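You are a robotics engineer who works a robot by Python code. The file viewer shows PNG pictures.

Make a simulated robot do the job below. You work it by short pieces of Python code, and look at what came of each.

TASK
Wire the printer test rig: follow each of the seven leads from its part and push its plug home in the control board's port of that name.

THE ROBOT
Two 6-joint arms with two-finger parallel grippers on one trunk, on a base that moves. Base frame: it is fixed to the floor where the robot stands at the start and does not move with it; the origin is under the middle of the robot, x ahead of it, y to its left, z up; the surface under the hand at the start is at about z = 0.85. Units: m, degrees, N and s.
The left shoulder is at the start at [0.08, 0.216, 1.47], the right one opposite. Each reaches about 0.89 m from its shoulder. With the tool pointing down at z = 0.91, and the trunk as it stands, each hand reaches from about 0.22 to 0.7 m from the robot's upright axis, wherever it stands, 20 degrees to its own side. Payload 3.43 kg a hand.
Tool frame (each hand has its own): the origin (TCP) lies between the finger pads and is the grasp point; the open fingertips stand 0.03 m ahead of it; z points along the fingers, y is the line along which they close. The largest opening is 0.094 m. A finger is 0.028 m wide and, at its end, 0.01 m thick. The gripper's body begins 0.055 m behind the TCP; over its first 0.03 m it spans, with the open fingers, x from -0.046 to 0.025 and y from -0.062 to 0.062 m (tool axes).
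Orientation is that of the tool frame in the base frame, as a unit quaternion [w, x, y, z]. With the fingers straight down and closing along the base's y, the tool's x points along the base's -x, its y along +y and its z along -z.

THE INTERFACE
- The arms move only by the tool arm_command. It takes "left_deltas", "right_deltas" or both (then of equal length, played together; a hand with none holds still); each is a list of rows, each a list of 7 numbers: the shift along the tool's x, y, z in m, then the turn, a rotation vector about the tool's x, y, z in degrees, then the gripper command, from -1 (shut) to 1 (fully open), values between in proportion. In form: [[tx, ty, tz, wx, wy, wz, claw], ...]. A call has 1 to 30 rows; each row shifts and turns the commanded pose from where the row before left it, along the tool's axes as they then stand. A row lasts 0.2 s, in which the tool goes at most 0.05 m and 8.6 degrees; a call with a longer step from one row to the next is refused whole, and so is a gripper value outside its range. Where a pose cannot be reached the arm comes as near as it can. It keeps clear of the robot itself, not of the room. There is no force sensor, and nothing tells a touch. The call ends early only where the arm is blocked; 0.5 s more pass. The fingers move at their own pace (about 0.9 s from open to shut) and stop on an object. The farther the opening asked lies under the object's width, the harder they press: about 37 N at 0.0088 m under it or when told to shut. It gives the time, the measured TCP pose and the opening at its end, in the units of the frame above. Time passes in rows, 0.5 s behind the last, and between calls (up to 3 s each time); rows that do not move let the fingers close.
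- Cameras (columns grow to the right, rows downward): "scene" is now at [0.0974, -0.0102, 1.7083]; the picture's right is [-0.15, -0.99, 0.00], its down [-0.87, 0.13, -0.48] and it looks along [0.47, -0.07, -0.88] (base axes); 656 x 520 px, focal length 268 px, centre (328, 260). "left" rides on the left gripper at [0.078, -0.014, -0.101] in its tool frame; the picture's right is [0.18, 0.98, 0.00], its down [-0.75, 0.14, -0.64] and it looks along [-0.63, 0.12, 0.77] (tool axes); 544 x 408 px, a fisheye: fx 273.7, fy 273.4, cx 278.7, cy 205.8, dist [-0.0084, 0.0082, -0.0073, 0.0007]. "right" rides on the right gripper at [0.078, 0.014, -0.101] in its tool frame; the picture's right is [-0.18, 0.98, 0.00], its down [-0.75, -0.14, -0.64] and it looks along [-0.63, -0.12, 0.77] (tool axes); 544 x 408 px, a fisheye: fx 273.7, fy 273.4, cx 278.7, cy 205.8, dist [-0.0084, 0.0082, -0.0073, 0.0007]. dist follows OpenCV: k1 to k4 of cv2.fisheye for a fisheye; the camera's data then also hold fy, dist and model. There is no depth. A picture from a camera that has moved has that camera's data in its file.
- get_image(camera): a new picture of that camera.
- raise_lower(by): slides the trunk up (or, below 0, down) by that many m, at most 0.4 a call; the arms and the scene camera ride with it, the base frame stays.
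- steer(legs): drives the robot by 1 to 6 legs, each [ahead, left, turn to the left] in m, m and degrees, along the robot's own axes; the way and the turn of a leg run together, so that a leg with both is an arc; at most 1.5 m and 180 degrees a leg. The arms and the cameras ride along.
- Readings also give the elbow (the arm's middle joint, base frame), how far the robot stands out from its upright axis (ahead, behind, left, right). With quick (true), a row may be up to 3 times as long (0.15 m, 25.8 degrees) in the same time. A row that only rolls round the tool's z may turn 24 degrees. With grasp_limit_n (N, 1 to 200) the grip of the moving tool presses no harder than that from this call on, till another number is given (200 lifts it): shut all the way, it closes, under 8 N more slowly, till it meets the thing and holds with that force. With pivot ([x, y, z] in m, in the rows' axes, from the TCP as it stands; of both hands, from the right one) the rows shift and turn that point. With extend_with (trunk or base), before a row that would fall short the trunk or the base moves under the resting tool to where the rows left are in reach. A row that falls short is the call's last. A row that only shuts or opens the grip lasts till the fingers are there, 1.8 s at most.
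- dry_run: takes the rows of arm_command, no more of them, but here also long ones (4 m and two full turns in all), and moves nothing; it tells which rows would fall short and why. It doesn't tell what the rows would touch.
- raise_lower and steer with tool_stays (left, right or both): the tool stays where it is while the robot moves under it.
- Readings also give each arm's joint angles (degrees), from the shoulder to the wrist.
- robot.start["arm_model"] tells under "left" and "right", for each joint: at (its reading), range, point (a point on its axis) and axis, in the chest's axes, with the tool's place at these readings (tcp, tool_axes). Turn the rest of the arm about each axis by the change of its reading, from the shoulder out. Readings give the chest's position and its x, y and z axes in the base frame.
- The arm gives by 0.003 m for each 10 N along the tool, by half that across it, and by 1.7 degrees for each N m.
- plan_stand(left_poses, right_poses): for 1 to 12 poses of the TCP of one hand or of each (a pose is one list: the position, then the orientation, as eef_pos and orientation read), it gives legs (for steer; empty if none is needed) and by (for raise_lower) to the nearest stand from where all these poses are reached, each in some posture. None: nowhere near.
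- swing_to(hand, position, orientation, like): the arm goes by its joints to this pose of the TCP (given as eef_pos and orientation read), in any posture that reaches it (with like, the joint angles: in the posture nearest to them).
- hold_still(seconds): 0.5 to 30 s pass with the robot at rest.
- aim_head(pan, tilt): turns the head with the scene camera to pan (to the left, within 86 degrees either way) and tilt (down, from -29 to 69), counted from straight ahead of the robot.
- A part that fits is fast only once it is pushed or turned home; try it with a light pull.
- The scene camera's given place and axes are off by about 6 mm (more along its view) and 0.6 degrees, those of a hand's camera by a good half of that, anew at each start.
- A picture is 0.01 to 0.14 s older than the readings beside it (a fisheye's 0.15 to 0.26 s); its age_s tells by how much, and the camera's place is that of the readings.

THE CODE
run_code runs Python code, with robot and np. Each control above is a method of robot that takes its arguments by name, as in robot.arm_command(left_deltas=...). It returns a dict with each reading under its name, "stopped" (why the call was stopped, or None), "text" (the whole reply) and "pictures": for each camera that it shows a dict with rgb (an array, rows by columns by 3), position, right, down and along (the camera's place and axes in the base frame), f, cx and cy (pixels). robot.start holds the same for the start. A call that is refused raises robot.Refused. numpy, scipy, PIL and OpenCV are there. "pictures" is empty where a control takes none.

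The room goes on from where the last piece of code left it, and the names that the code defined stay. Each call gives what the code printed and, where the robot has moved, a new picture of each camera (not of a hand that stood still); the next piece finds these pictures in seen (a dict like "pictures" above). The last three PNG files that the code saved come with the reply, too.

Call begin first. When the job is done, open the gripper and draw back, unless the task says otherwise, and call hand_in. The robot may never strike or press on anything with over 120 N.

Request:
begin()

```text
The code runs in /workdir/runs/start0.
time: 0.0
left_eef_pos: [0.5693, 0.1922, 0.9989]
left_orientation: [0.0, 0.001, 1.0, 0.0]
left_finger_gap: 0.0939
left_joint angles: [-2.7, 22.9, 0.0, 83.7, 0.0, -106.6, 2.7]
left_elbow: [0.2517, 0.2091, 1.1494]
right_eef_pos: [0.4579, -0.236, 0.9996]
right_orientation: [0.0, 0.001, 1.0, 0.0]
right_finger_gap: 0.0937
right_joint angles: [3.0, 5.6, 0.0, 107.8, 0.0, -113.4, -3.0]
right_elbow: [0.1519, -0.2193, 1.1119]
trunk travel left (down, up): [-0.801, 0.039]
robot x, y, heading: [-0.0019, -0.0021, 0.0]
stands out: [0.616, 0.332, 0.304, 0.305]
chest position: [0.0004, 0.0009, 1.4702]
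chest axes: [[1.0, 0.0, -0.0002], [0.0, 1.0, 0.0], [0.0002, 0.0, 1.0]]
head pan, tilt: [-8.7, 61.4]
at 0 s; pictures: scene, right, left
```

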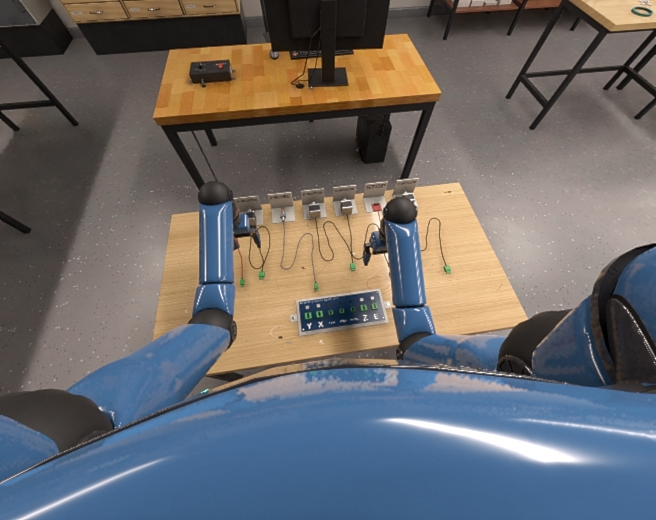

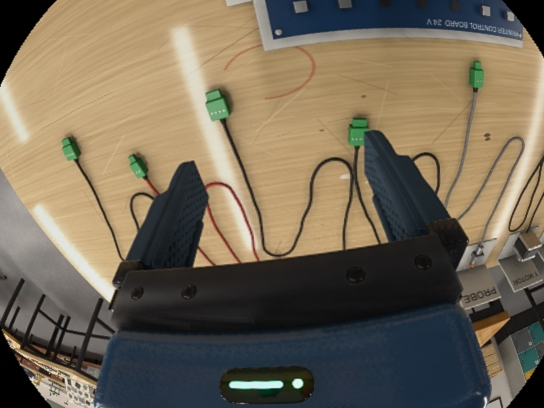

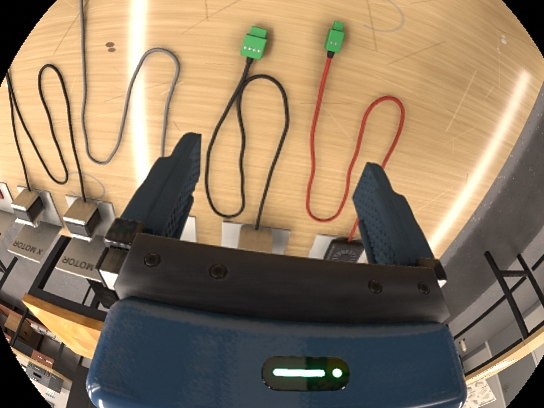

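```python
import numpy as np, cv2
from PIL import Image
s=robot.start
print(s.keys())
for k,v in s.items():
    if k not in('pictures','text'): print(k,v)
for c,p in s['pictures'].items():
    print(c,{k:v for k,v in p.items() if k!='rgb'})
im=Image.fromarray(s['pictures']['scene']['rgb'])
im.crop((190,160,490,360)).resize((1500,1000),Image.LANCZOS).save('a.png')
```

```text
dict_keys(['stopped', 'text', 'time', 'left_eef_pos', 'left_orientation', 'left_finger_gap', 'left_joint angles', 'left_elbow', 'right_eef_pos', 'right_orientation', 'right_finger_gap', 'right_joint angles', 'right_elbow', 'trunk travel left (down, up)', 'robot x, y, heading', 'stands out', 'chest position', 'chest axes', 'head pan, tilt', 'pictures', 'arm_model'])
stopped None
time 0.0
left_eef_pos [0.5693, 0.1922, 0.9989]
left_orientation [0.0, 0.001, 1.0, 0.0]
left_finger_gap 0.0939
left_joint angles [-2.7, 22.9, 0.0, 83.7, 0.0, -106.6, 2.7]
left_elbow [0.2517, 0.2091, 1.1494]
right_eef_pos [0.4579, -0.236, 0.9996]
right_orientation [0.0, 0.001, 1.0, 0.0]
right_finger_gap 0.0937
right_joint angles [3.0, 5.6, 0.0, 107.8, 0.0, -113.4, -3.0]
right_elbow [0.1519, -0.2193, 1.1119]
trunk travel left (down, up) [-0.801, 0.039]
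robot x, y, heading [-0.0019, -0.0021, 0.0]
stands out [0.616, 0.332, 0.304, 0.305]
chest position [0.0004, 0.0009, 1.4702]
chest axes [[1.0, 0.0, -0.0002], [0.0, 1.0, 0.0], [0.0002, 0.0, 1.0]]
head pan, tilt [-8.7, 61.4]
arm_model {'left': {'at': [-2.73, 22.86, 0.0, 83.69, 0.0, -106.55, 2.72], 'range': [[-107.0, 107.0], [-66.0, 124.0], [0.0, 0.0], [2.0, 147.0], [-164.0, 164.0], [-115.0, 115.0], [-172.0, 172.0]], 'point': [[0.0796, 0.2156, 0.1021], [0.0797, 0.2156, 0.0002], [0.1219, 0.2136, -0.1], [0.2544, 0.2073, -0.3193], [0.3622, 0.2022, -0.3258], [0.569, 0.1923, -0.2643], [0.569, 0.1923, -0.3343]], 'axis': [[-0.0002, 0.0, 1.0], [-0.0476, -0.9989, 0.0], [0.0, 0.0, 0.0], [-0.0476, -0.9989, 0.0], [-0.9574, 0.0456, -0.2851], [-0.0476, -0.9989, -0.0001], [-0.0002, 0.0, 1.0]], 'slides': [False, False, False, False, False, False, False], 'tcp': [0.569, 0.1923, -0.4693], 'tool_axes': [[-1.0, 0.0002, -0.0002], [0.0002, 1.0, 0.0], [0.0002, 0.0, -1.0]]}, 'right': {'at': [3.03, 5.62, 0.0, 107.82, 0.0, -113.45, -3.02], 'range': [[-107.0, 107.0], [-66.0, 124.0], [0.0, 0.0], [2.0, 147.0], [-164.0, 164.0], [-115.0, 115.0], [-172.0, 172.0]], 'point': [[0.0796, -0.2156, 0.1021], [0.0797, -0.2156, 0.0002], [0.0903, -0.2162, -0.108], [0.152, -0.2194, -0.3568], [0.2598, -0.2251, -0.3503], [0.4576, -0.2356, -0.2644], [0.4576, -0.2356, -0.3344]], 'axis': [[0.0002, 0.0, -1.0], [-0.0528, -0.9986, 0.0], [0.0, 0.0, 0.0], [-0.0528, -0.9986, 0.0], [0.9161, -0.0484, 0.3981], [-0.0528, -0.9986, 0.0], [0.0002, 0.0, -1.0]], 'slides': [False, False, False, False, False, False, False], 'tcp': [0.4577, -0.2356, -0.4694], 'tool_axes': [[-1.0, 0.0001, -0.0002], [0.0001, 1.0, 0.0], [0.0002, 0.0, -1.0]]}}
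scene {'position': array([ 0.0974, -0.0102,  1.7083]), 'right': array([-0.1505, -0.9886,  0.    ]), 'down': array([-0.8684,  0.1322, -0.478 ]), 'along': array([ 0.4725, -0.0719, -0.8784]), 'f': 267.5, 'cx': 328.0, 'cy': 260.0, 'age_s': 0.025}
right {'position': array([ 0.3802, -0.2207,  1.1014]), 'right': array([ 1.832e-01,  9.831e-01, -9.000e-04]), 'down': array([ 0.7547, -0.14  ,  0.6409]), 'along': array([ 0.6299, -0.1181, -0.7677]), 'f': 273.7, 'cx': 278.7, 'cy': 205.8, 'fy': 273.4, 'dist': array([-0.0084,  0.0082, -0.0073,  0.0007]), 'model': 'fisheye', 'age_s': 0.198}
left {'position': array([0.4915, 0.1776, 1.0997]), 'right': array([-1.827e-01,  9.831e-01,  1.000e-04]), 'down': array([0.7542, 0.1402, 0.6415]), 'along': array([ 0.6307,  0.1173, -0.7671]), 'f': 273.7, 'cx': 278.7, 'cy': 205.8, 'fy': 273.4, 'dist': array([-0.0084,  0.0082, -0.0073,  0.0007]), 'model': 'fisheye', 'age_s': 0.204}
at 0 s; pictures: a.png
```

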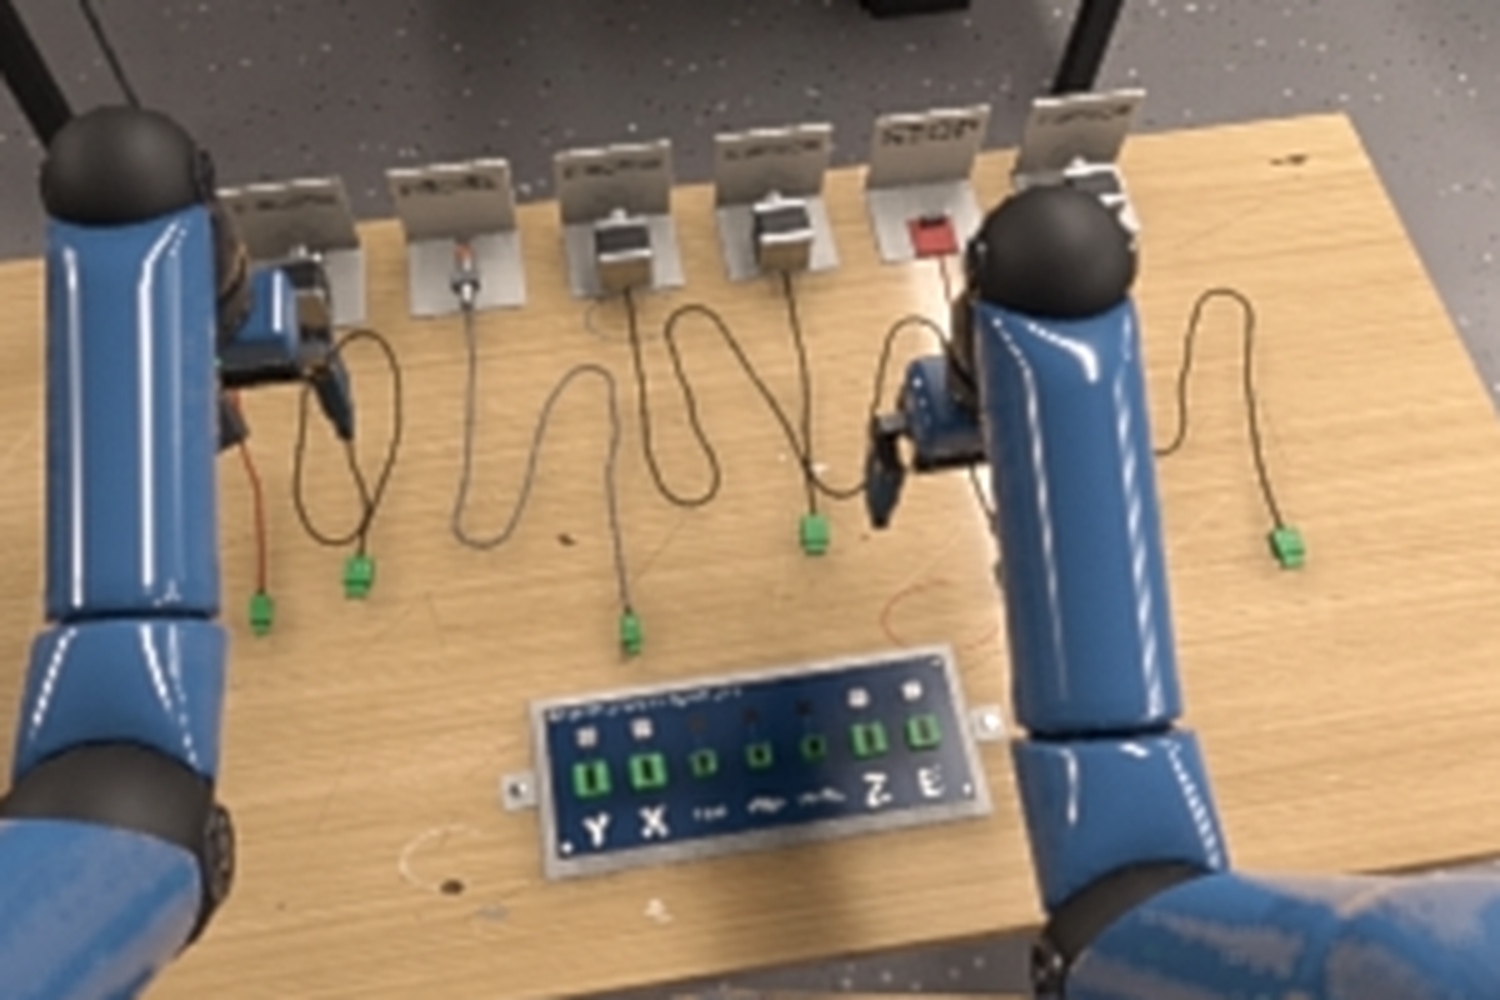

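```python
from scipy.spatial.transform import Rotation as Rot
import time, json
ST={'r':robot.start}
def q2R(q): return Rot.from_quat([q[1],q[2],q[3],q[0]]).as_matrix()
def R2q(R):
    x,y,z,w=Rot.from_matrix(R).as_quat(); return [float(w),float(x),float(y),float(z)]
def upd(r):
    if 'left_eef_pos' in r: ST['r']=r
    if r.get('stopped'): print('STOPPED:',r['stopped'])
    return r
def pose(h):
    r=ST['r']; return np.array(r[h+'_eef_pos']), q2R(r[h+'_orientation'])
def ray(p,u,v):
    if p.get('model')=='fisheye':
        K=np.array([[p['f'],0,p['cx']],[0,p['fy'],p['cy']],[0,0,1.]])
        xd=(u-p['cx'])/p['f']; yd=(v-p['cy'])/p['fy']; rd=np.hypot(xd,yd); k=p['dist']; th=rd
        for _ in range(20):
            th=rd/(1+k[0]*th**2+k[1]*th**4+k[2]*th**6+k[3]*th**8)
        d=np.array([np.sin(th)*xd/max(rd,1e-9),np.sin(th)*yd/max(rd,1e-9),np.cos(th)])
    else:
        d=np.array([(u-p['cx'])/p['f'],(v-p['cy'])/p['f'],1.])
    w=d[0]*np.array(p['right'])+d[1]*np.array(p['down'])+d[2]*np.array(p['along'])
    return np.array(p['position']),w/np.linalg.norm(w)
def onz(p,u,v,z):
    o,d=ray(p,u,v); return o+d*(z-o[2])/d[2]
def proj(p,X):
    X=np.asarray(X,float); D=X-np.array(p['position'])
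    x=D@np.array(p['right']); y=D@np.array(p['down']); z=D@np.array(p['along'])
    if p.get('model')=='fisheye':
        r=np.hypot(x,y); th=np.arctan2(r,z); k=p['dist']
        td=th*(1+k[0]*th**2+k[1]*th**4+k[2]*th**6+k[3]*th**8)
        s=td/np.maximum(r,1e-12)
        return np.stack([p['cx']+p['f']*x*s,p['cy']+p['fy']*y*s],-1)
    return np.stack([p['cx']+p['f']*x/z,p['cy']+p['f']*y/z],-1)
def tri(obs):
    A=np.zeros((3,3));b=np.zeros(3);rs=[]
    for p,u,v in obs:
        o,d=ray(p,u,v);M=np.eye(3)-np.outer(d,d);A+=M;b+=M@o;rs.append((o,M))
    X=np.linalg.solve(A,b)
    return X,[float(np.linalg.norm(M@(X-o))) for o,M in rs]
def ortho(p,x0,x1,y0,y1,z,res=0.0005,grid=0.02):
    # top view: up=+x, left=+y
    xs=np.arange(x1,x0,-res); ys=np.arange(y1,y0,-res)
    X,Y=np.meshgrid(xs,ys,indexing='ij')
    P=np.stack([X,Y,np.full_like(X,z)],-1)
    uv=proj(p,P).astype(np.float32)
    im=cv2.remap(p['rgb'],uv[...,0],uv[...,1],cv2.INTER_CUBIC)
    im=np.ascontiguousarray(im)
    if grid:
        for gx in np.arange(np.ceil(x0/grid)*grid,x1,grid):
            r=int(round((x1-gx)/res)); cv2.line(im,(0,r),(12,r),(255,0,0),1); cv2.putText(im,'%.3f'%gx,(14,r+4),0,0.4,(255,0,0),1)
        for gy in np.arange(np.ceil(y0/grid)*grid,y1,grid):
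            c=int(round((y1-gy)/res)); cv2.line(im,(c,0),(c,12),(255,0,0),1); cv2.putText(im,'%.3f'%gy,(c-20,24),0,0.35,(255,0,0),1)
    return im
def save(im,name): Image.fromarray(im).save(name)
def zoom(p,u0,v0,u1,v1,s=4,name=None,tick=10):
    im=cv2.resize(p['rgb'][v0:v1,u0:u1],None,fx=s,fy=s,interpolation=cv2.INTER_CUBIC)
    im=np.ascontiguousarray(im)
    for u in range((u0//tick+1)*tick,u1,tick):
        c=int((u-u0+.5)*s); cv2.line(im,(c,0),(c,8),(255,0,0),1)
        if (u//tick)%2==0: cv2.putText(im,str(u),(c-12,20),0,0.4,(255,0,0),1)
    for v in range((v0//tick+1)*tick,v1,tick):
        r=int((v-v0+.5)*s); cv2.line(im,(0,r),(8,r),(255,0,0),1)
        if (v//tick)%2==0: cv2.putText(im,str(v),(10,r+4),0,0.4,(255,0,0),1)
    if name: save(im,name)
    return im
P0=robot.start['pictures']
save(ortho(P0['scene'],0.2,0.8,-0.55,0.4,0.85,0.0007,0.05),'a.png')
save(ortho(P0['right'],0.3,0.75,-0.5,0.1,0.85,0.0005,0.05),'b.png')
save(ortho(P0['left'],0.4,0.8,-0.2,0.35,0.85,0.0005,0.05),'c.png')
```

```text
at 0 s; pictures: a.png, b.png, c.png
```

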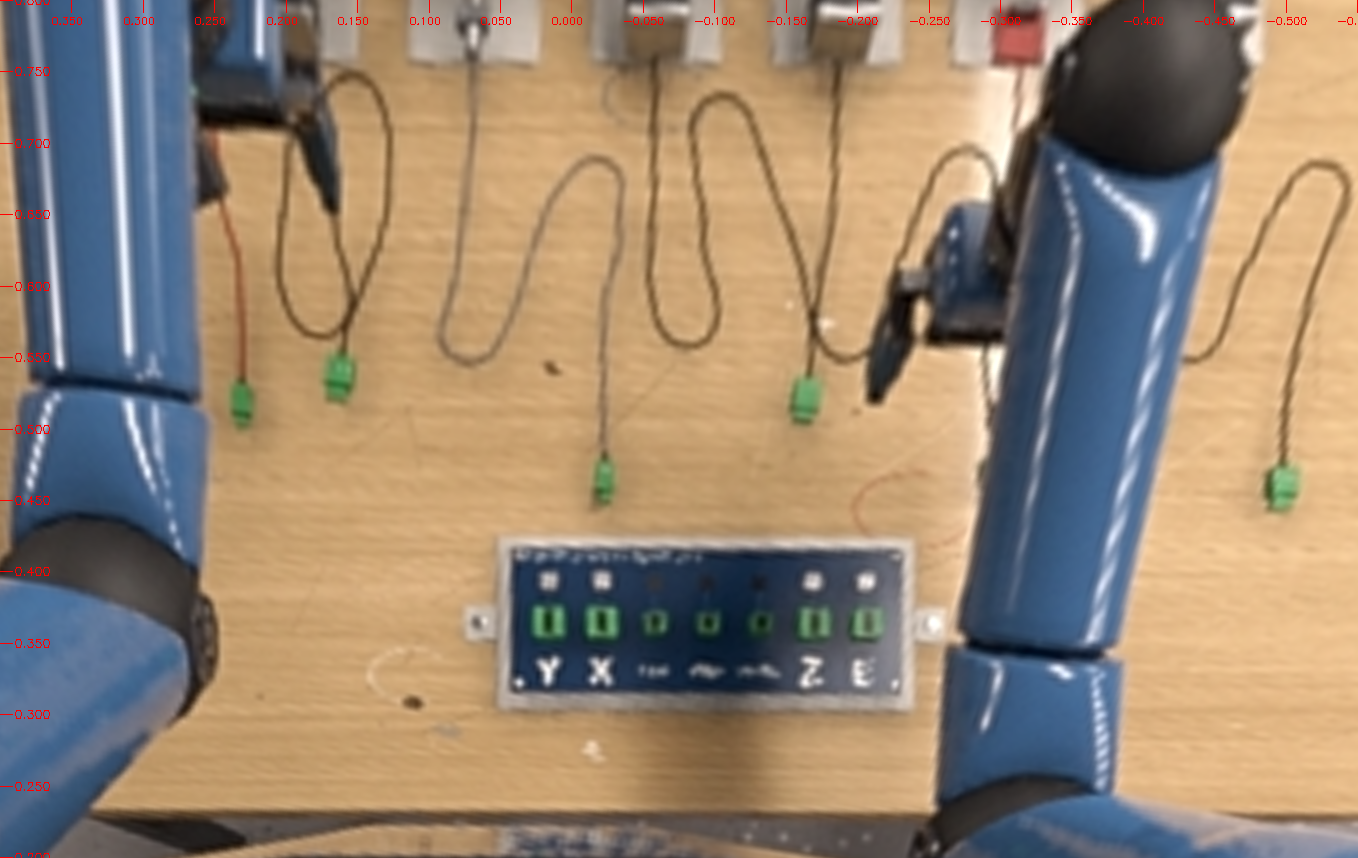

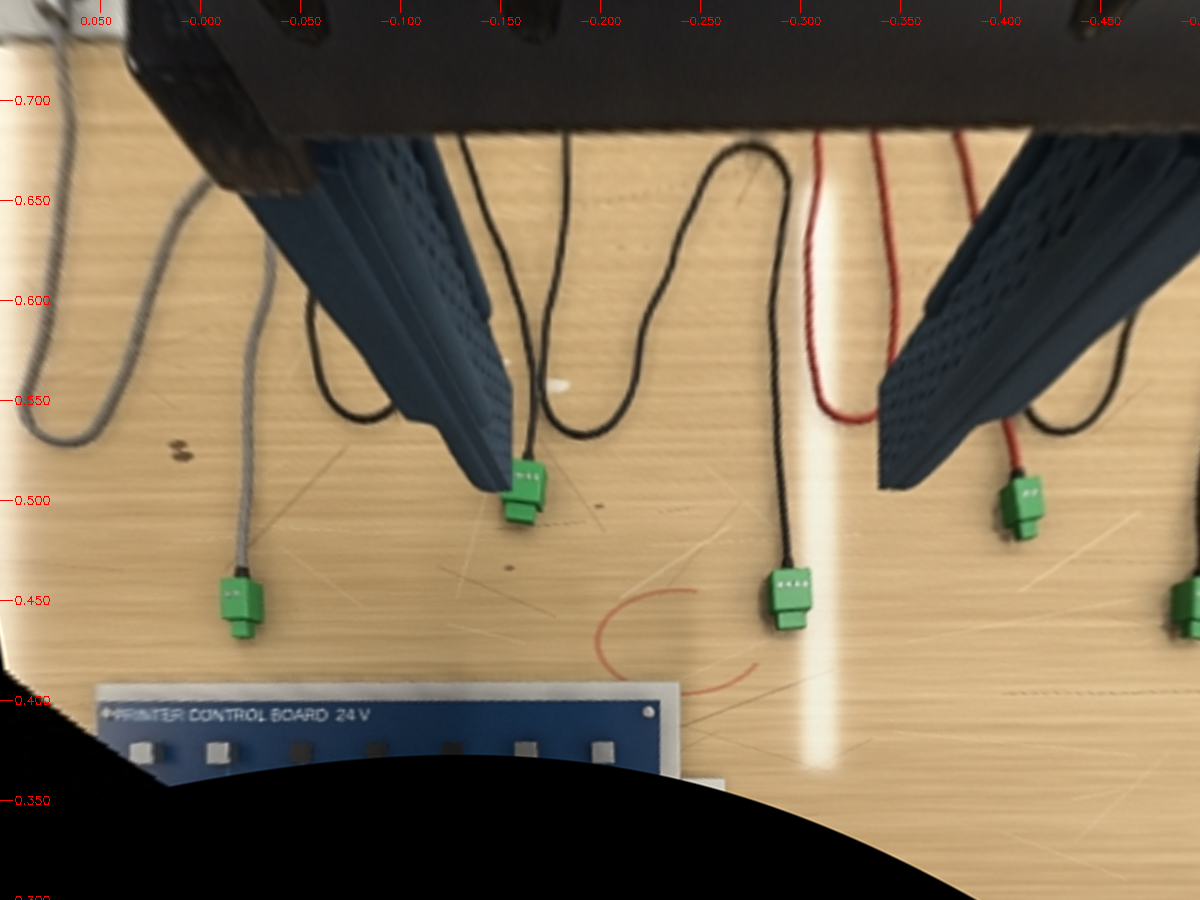

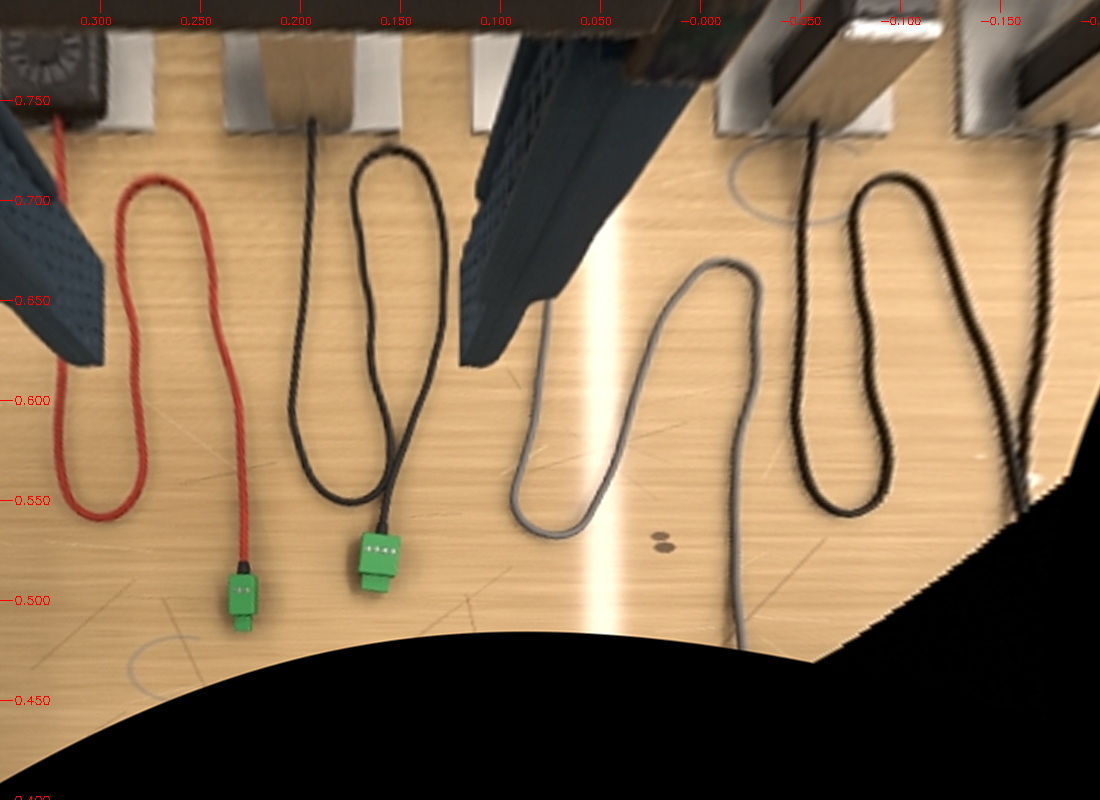

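```python
RD=np.array([[-1.,0,0],[0,1,0],[0,0,-1]])
def Rz(a): return Rot.from_euler('z',a,degrees=True).as_matrix()
def Ry(a): return Rot.from_euler('y',a,degrees=True).as_matrix()
def Rx(a): return Rot.from_euler('x',a,degrees=True).as_matrix()
GR={'left':1.0,'right':1.0}
def g_of(w): return float(np.clip(w/0.094*2-1,-1,1))
def rows_to(p0,R0,p1,R1,g,step=0.03,ang=7.0):
    p1=np.array(p1,float)
    rv=Rot.from_matrix(R0.T@R1).as_rotvec()
    n=int(max(1,np.ceil(np.linalg.norm(p1-p0)/step),np.ceil(np.degrees(np.linalg.norm(rv))/ang)))
    rows=[];R=R0.copy()
    for i in range(n):
        d=R.T@((p1-p0)/n)
        rows.append([*map(float,d),*map(float,np.degrees(rv/n)),float(g)])
        R=R@Rot.from_rotvec(rv/n).as_matrix()
    return rows
def path_rows(h,wps,g=None,step=0.03,ang=7.0):
    p,R=pose(h); rows=[]
    g=GR[h] if g is None else g
    for (p1,R1) in wps:
        p1=p if p1 is None else np.array(p1,float); R1=R if R1 is None else R1
        rows+=rows_to(p,R,p1,R1,g,step,ang); p,R=p1,R1
    return rows,p,R
def err(h,p,R):
    pm,Rm=pose(h); return np.round((pm-p)*1000,1), np.round(np.degrees(Rot.from_matrix(Rm@R.T).as_rotvec()),2)
def move(h,wps,g=None,step=0.03,ang=7.0,verbose=True,**kw):
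    rows,p,R=path_rows(h,wps,g,step,ang)
    if g is not None: GR[h]=g
    for i in range(0,len(rows),30):
        r=upd(robot.arm_command(**{h+'_deltas':rows[i:i+30]},**kw))
        if r.get('stopped'): break
    if verbose: print(h,'at',r[h+'_eef_pos'],'err',*err(h,p,R),'gap',r[h+'_finger_gap'],'q',r[h+'_joint angles'])
    return r
def goto(h,p=None,R=None,g=None,**kw): return move(h,[(p,R)],g,**kw)
def dry(h,wps):
    rows,p,R=path_rows(h,wps,None,0.2,40)
    return robot.dry_run(**{h+'_deltas':rows})['text']
def pic(c):
    r=robot.get_image(camera=c); upd(r); return r['pictures'][c]
print(dry('right',[([0.38,-0.12,0.96],RD)]))
```

```text
every row is in reach
at 0 s; pictures: scene
```

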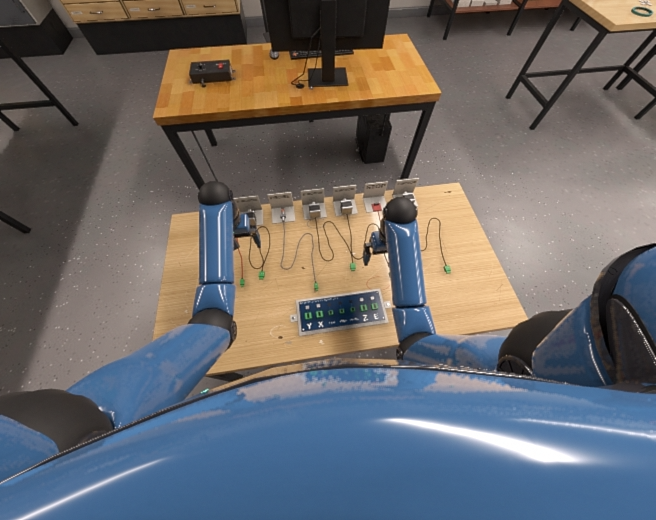

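```python
r=goto('right',[0.38,-0.12,0.96],RD)
print(r['text'])
B1=pic('right')
save(ortho(B1,0.28,0.46,-0.27,0.08,0.86,0.00025,0.02),'a.png')
```

```text
right at [0.3796, -0.1168, 0.9603] err [-0.4  3.2  0.3] [-0.11 -0.11  0.11] gap 0.0937 q [-18.2, -5.7, 0.0, 113.1, -0.2, -107.5, 18.2]
time: 1.5
left_eef_pos: [0.5693, 0.1925, 0.9987]
left_orientation: [0.0, 0.001, 1.0, 0.0]
left_finger_gap: 0.0939
left_joint angles: [-2.7, 22.9, 0.0, 83.6, 0.0, -106.5, 2.7]
left_elbow: [0.2517, 0.2091, 1.1494]
right_eef_pos: [0.3796, -0.1168, 0.9603]
right_orientation: [0.001, -0.001, 1.0, -0.001]
right_finger_gap: 0.0937
right_joint angles: [-18.2, -5.7, 0.0, 113.1, -0.2, -107.5, 18.2]
right_elbow: [0.0819, -0.2149, 1.1044]
right joints allow a turn about the tool's z of: [150.0, -190.0]
trunk travel left (down, up): [-0.801, 0.039]
robot x, y, heading: [-0.0019, -0.0021, 0.0]
stands out: [0.616, 0.332, 0.305, 0.304]
chest position: [0.0001, 0.0013, 1.4702]
chest axes: [[1.0, 0.0, 0.0], [0.0, 1.0, -0.0003], [0.0, 0.0003, 1.0]]
head pan, tilt: [-8.7, 61.4]
at 2 s; pictures: scene, right, a.png
```

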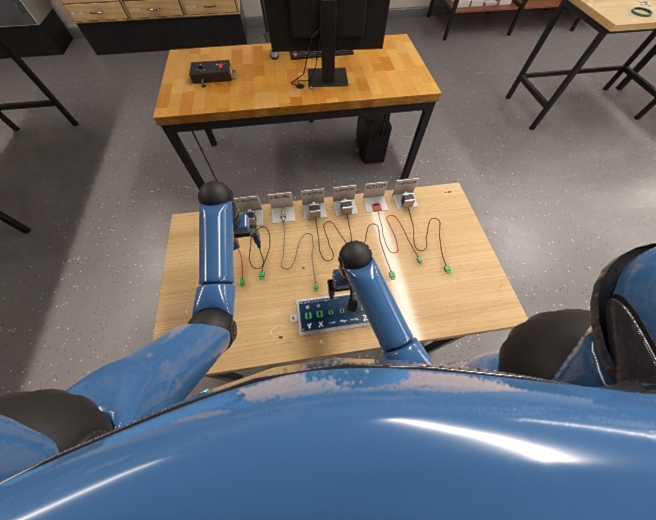

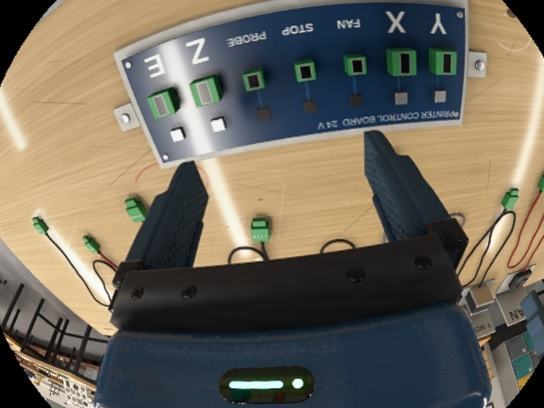

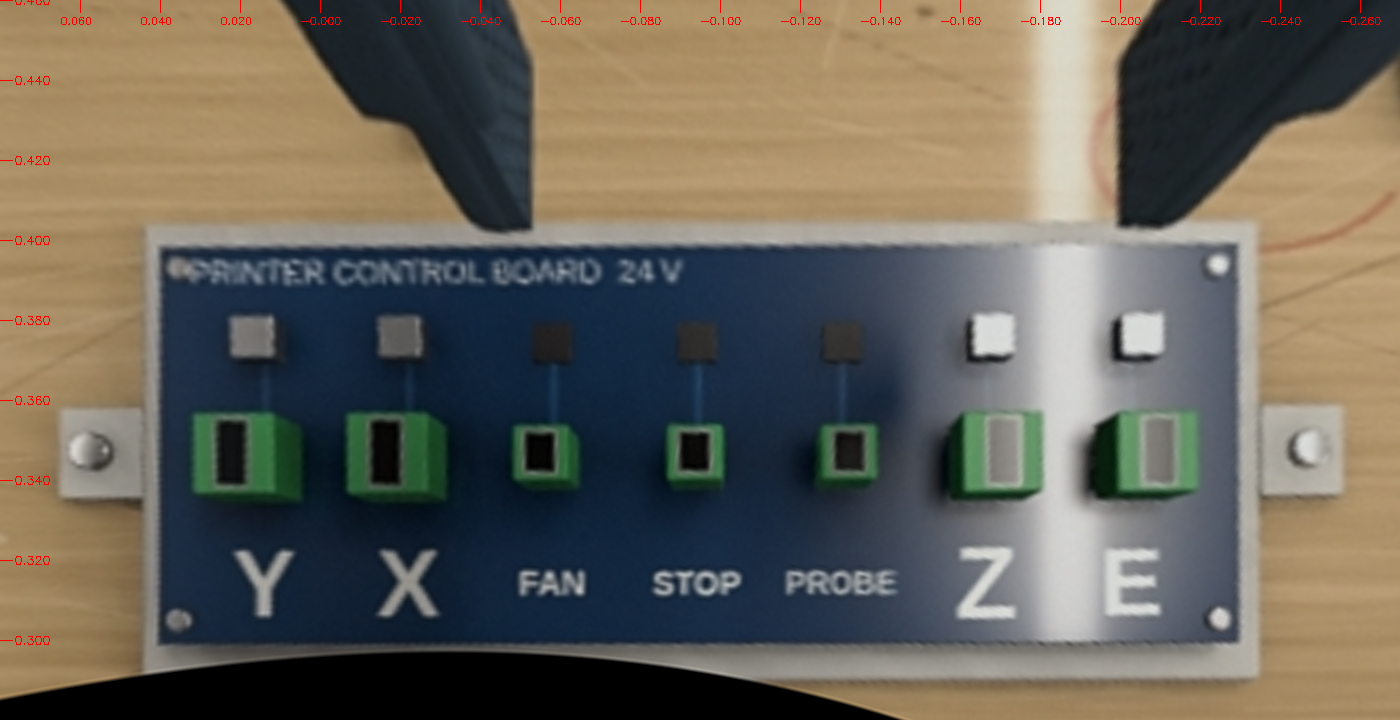

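```python
print(ST['r']['right_eef_pos'])
VB=[]
for pp in ([0.365,-0.19,0.93],[0.365,-0.10,0.93],[0.365,-0.01,0.93]):
    goto('right',pp,RD)
    robot.hold_still(seconds=0.5)
    VB.append(pic('right')); print(ST['r']['right_eef_pos'],ST['r']['right_orientation'],VB[-1]['position'])
for i,n in enumerate('abc'):
    zoom(VB[i],120,20,460,200,4,n+'.png')
```

```text
[0.3796, -0.1168, 0.9603]
right at [0.3659, -0.1938, 0.9285] err [ 0.9 -3.8 -1.5] [0.11 0.   0.  ] gap 0.0937 q [-4.4, -10.9, 0.0, 112.5, 0.1, -101.6, 4.4]
[0.3659, -0.1938, 0.9285] [0.0, 0.0, 1.0, 0.001] [ 0.2858 -0.1771  1.0317]
right at [0.3651, -0.0988, 0.9308] err [0.1 1.2 0.8] [-0.11  0.    0.  ] gap 0.0937 q [-22.4, -7.5, 0.0, 109.7, -0.1, -102.2, 22.4]
[0.3651, -0.0988, 0.9308] [0.0, 0.0, 1.0, -0.001] [ 0.286  -0.0851  1.0332]
right at [0.3627, -0.0095, 0.9305] err [-2.3  0.5  0.5] [-0.11  0.    0.  ] gap 0.0937 q [-36.3, -0.7, 0.0, 102.6, -0.1, -101.9, 36.3]
[0.3627, -0.0095, 0.9305] [0.0, 0.0, 1.0, -0.001] [0.2856 0.0058 1.0339]
at 6 s; pictures: scene, right, a.png, b.png, c.png
```

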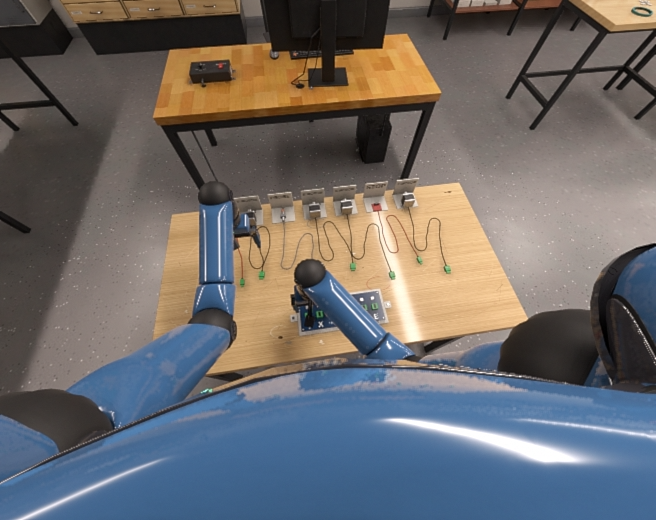

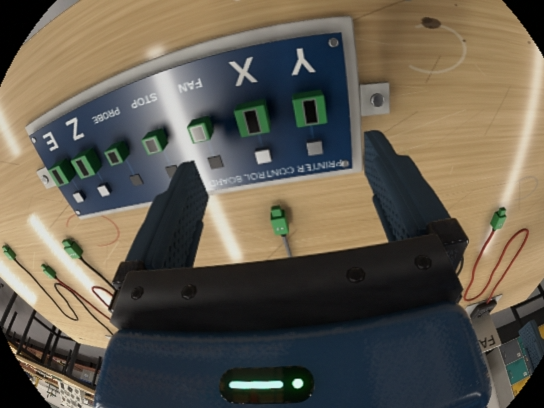

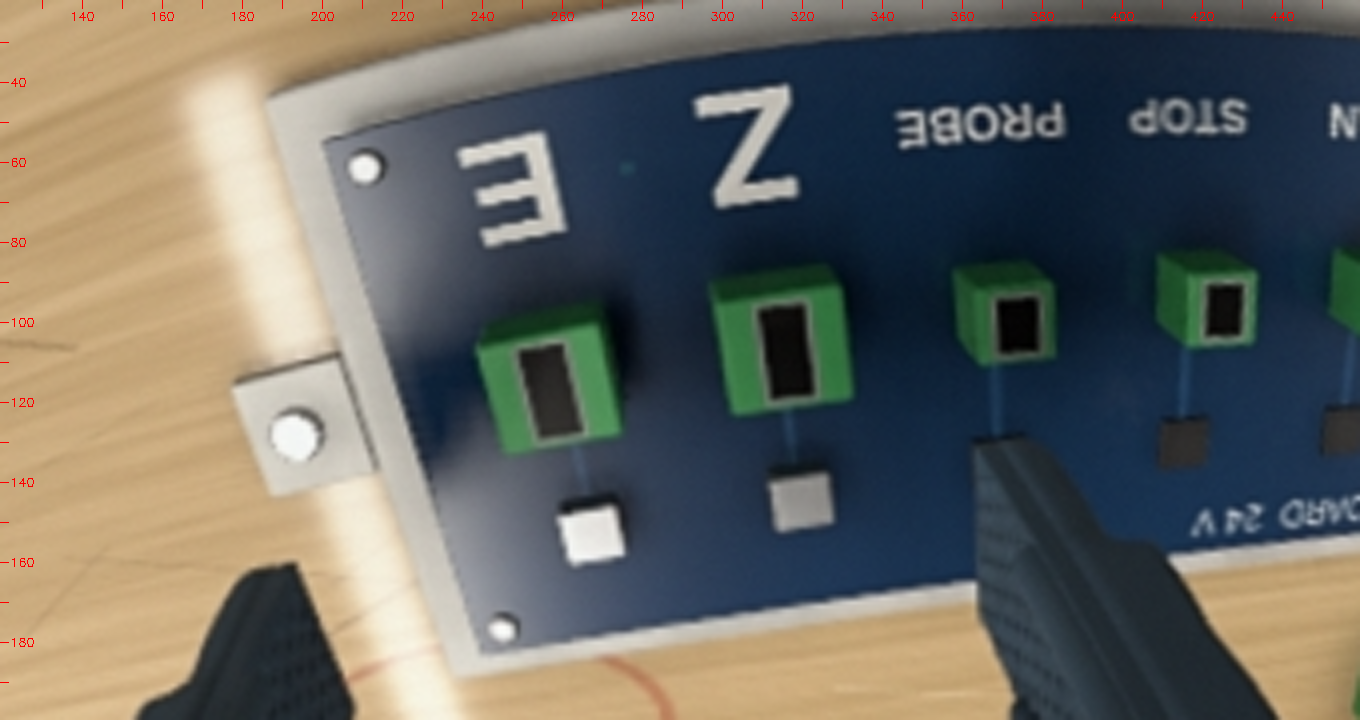

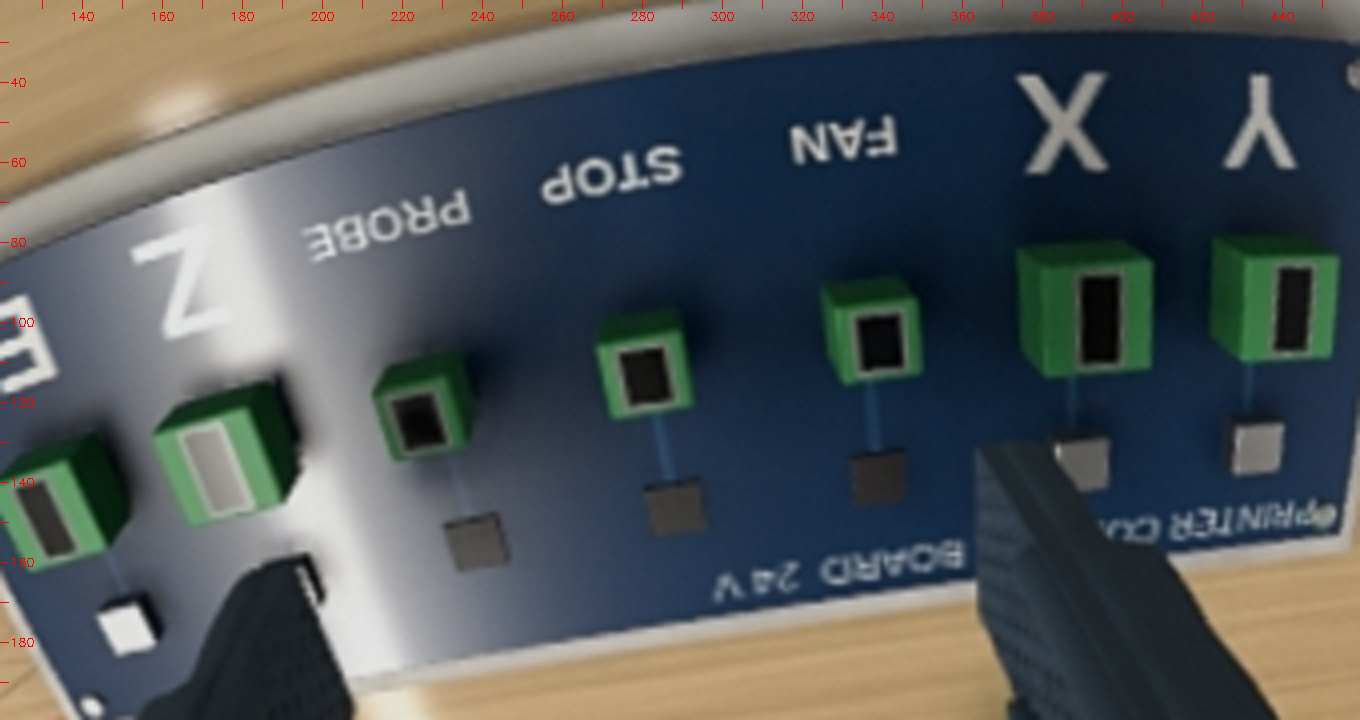

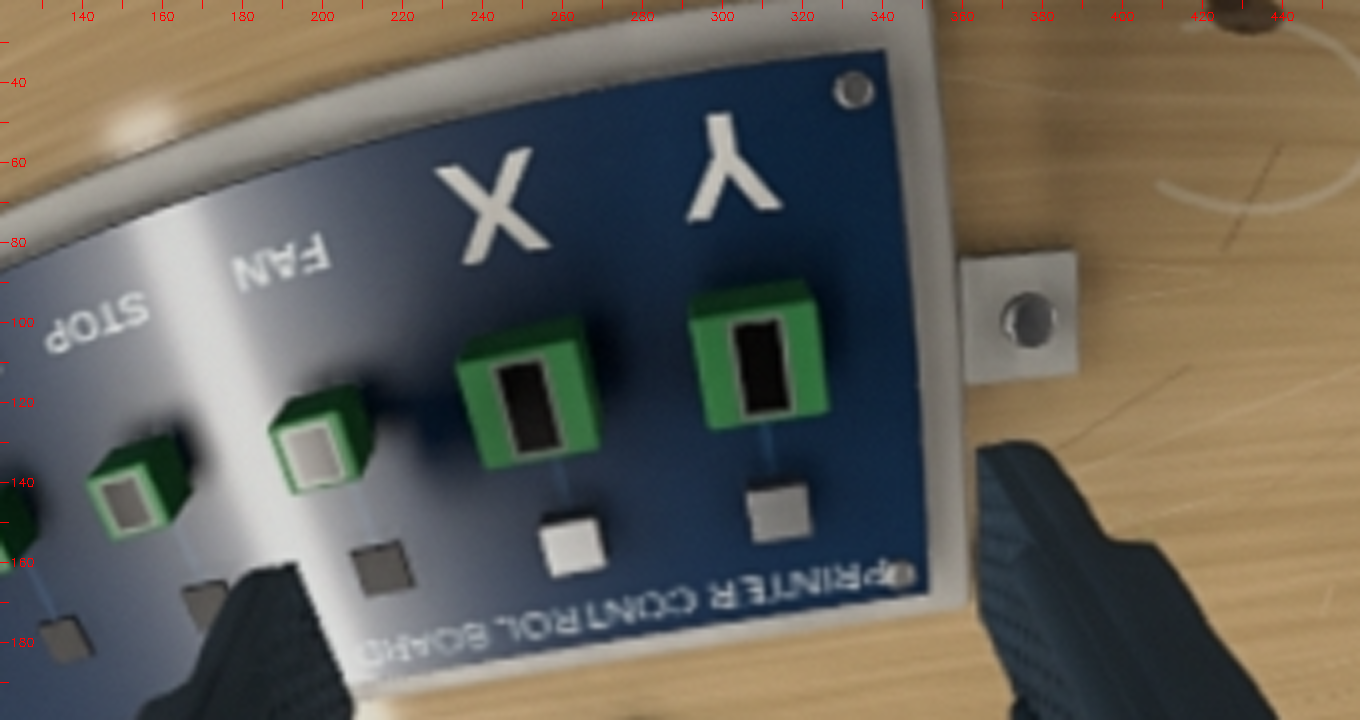

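```python
RT=Ry(-30)@RD
goto('right',[0.45,-0.15,1.0],RD)
goto('right',[0.66,-0.34,0.99],RT)
L1=pic('right')
goto('left',[0.66,0.24,0.99],RT)
L2=pic('left')
def up(p,s=2.5): return cv2.resize(p['rgb'][::-1,::-1][130:],None,fx=s,fy=s,interpolation=cv2.INTER_CUBIC)
save(up(L1),'a.png'); save(up(L2),'b.png')
```

```text
right at [0.4504, -0.1512, 1.0017] err [ 0.4 -1.2  1.7] [0.11 0.23 0.  ] gap 0.0937 q [-9.7, 5.3, 0.0, 108.6, 0.3, -113.9, 9.8]
right at [0.6612, -0.3398, 0.9872] err [ 1.2  0.2 -2.8] [ 0.25 -0.02 -0.05] gap 0.0937 q [14.7, 23.0, 0.0, 76.2, 8.1, -70.3, -15.4]
left at [0.66, 0.2398, 0.9906] err [ 0.  -0.2  0.6] [ 0.14  0.09 -0.08] gap 0.0939 q [2.9, 20.1, 0.0, 81.4, 1.4, -71.7, -3.1]
at 12 s; pictures: scene, right, left, a.png, b.png
```

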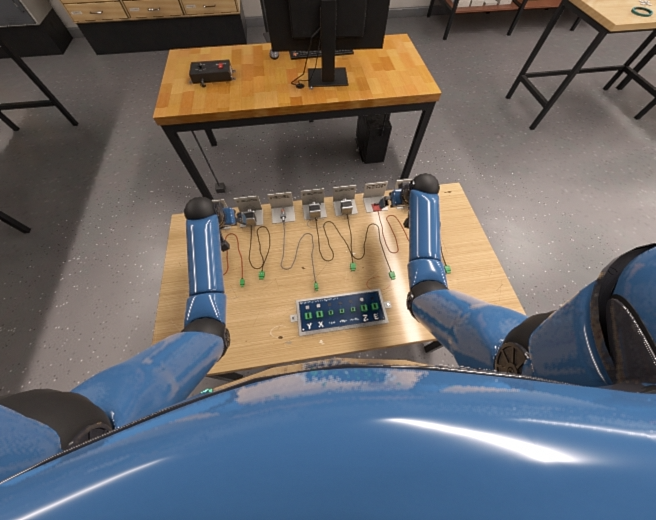

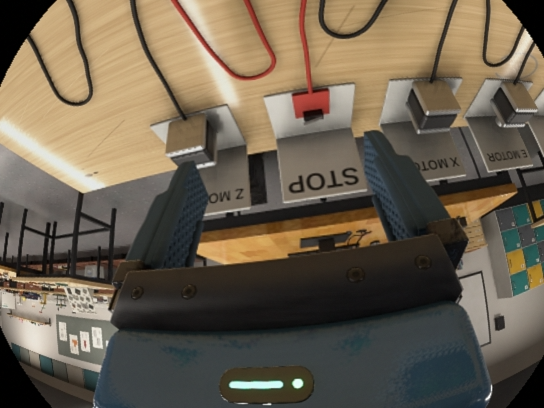

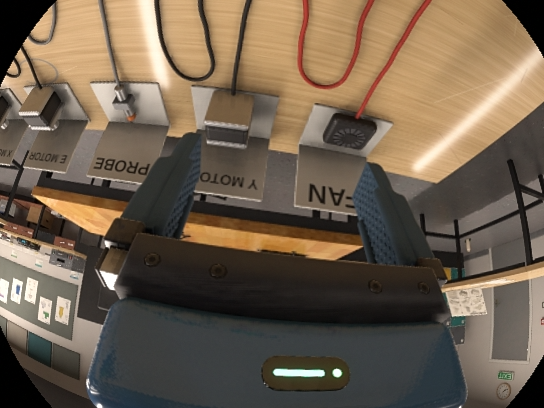

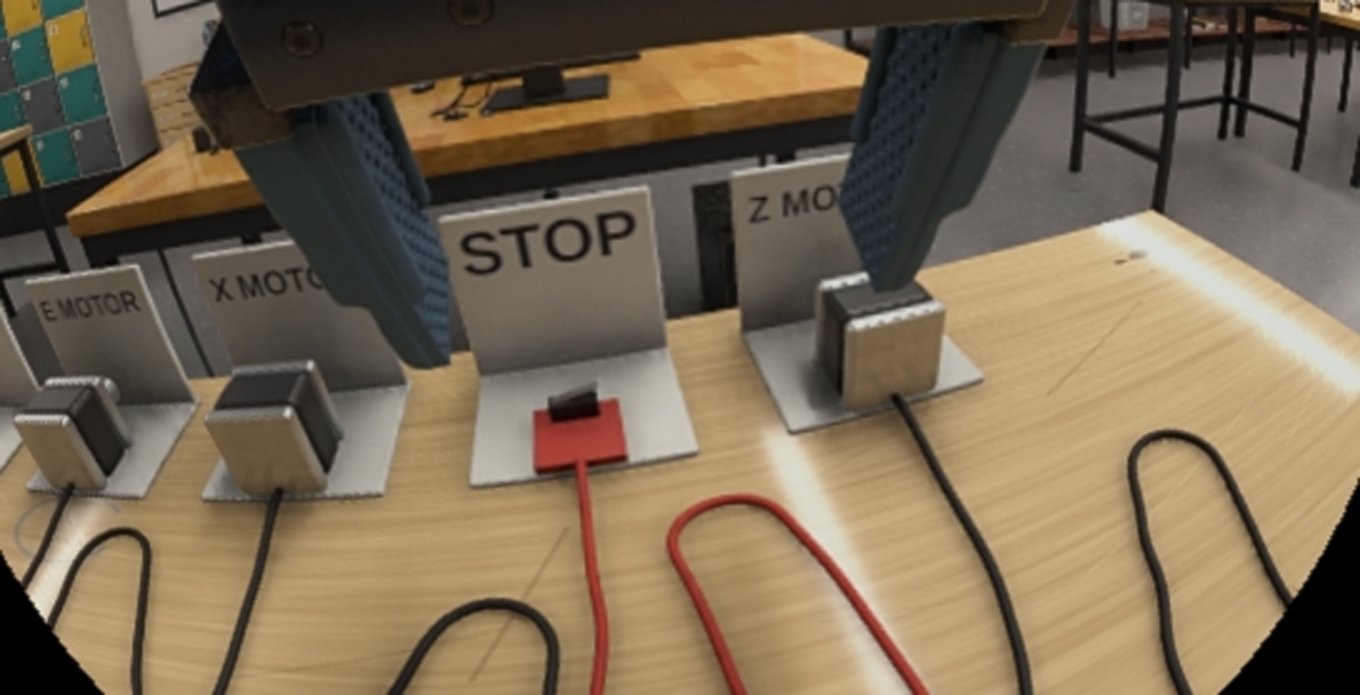

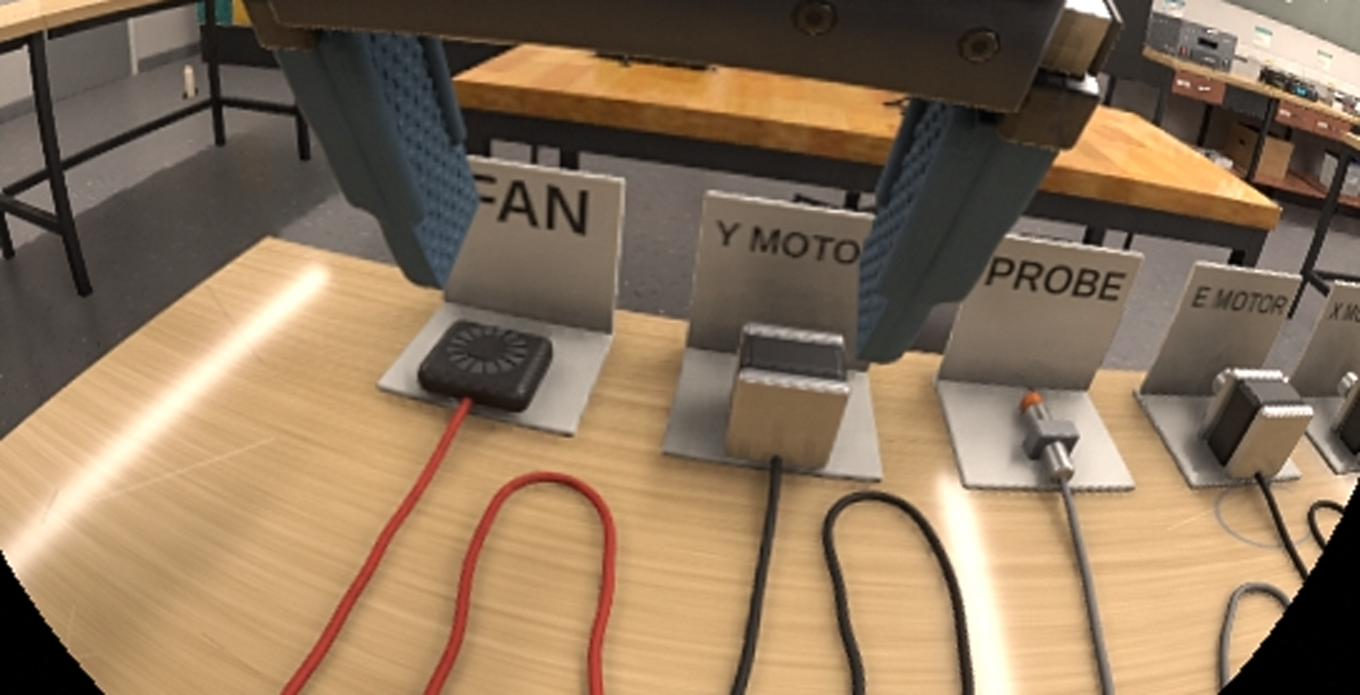

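```python
goto('right',[0.57,-0.44,0.97],RD)
C0=pic('right')
goto('right',[0.57,-0.17,0.93],RD)
C1=pic('right')
goto('left',[0.57,0.19,0.93],RD)
C2=pic('left')
save(ortho(C0,0.4,0.7,-0.56,-0.26,0.852,0.0003,0.02),'a.png')
save(ortho(C1,0.46,0.66,-0.26,-0.06,0.852,0.0002,0.02),'b.png')
save(ortho(C2,0.46,0.66,0.08,0.30,0.852,0.0002,0.02),'c.png')
```

```text
right at [0.5685, -0.442, 0.9717] err [-1.5 -2.   1.7] [-0.23 -0.11 -0.11] gap 0.0937 q [24.8, 30.8, 0.0, 66.0, -0.2, -96.4, -24.8]
right at [0.568, -0.168, 0.9274] err [-2.   2.  -2.6] [-0.11 -0.11 -0.11] gap 0.0937 q [-5.5, 22.1, 0.0, 71.9, -0.1, -93.9, 5.6]
left at [0.5723, 0.1883, 0.9293] err [ 2.3 -1.7 -0.7] [ 0.   -0.11 -0.11] gap 0.0939 q [-3.1, 22.4, 0.0, 71.7, 0.0, -94.0, 3.1]
at 18 s; pictures: scene, right, left, a.png, b.png, c.png
```

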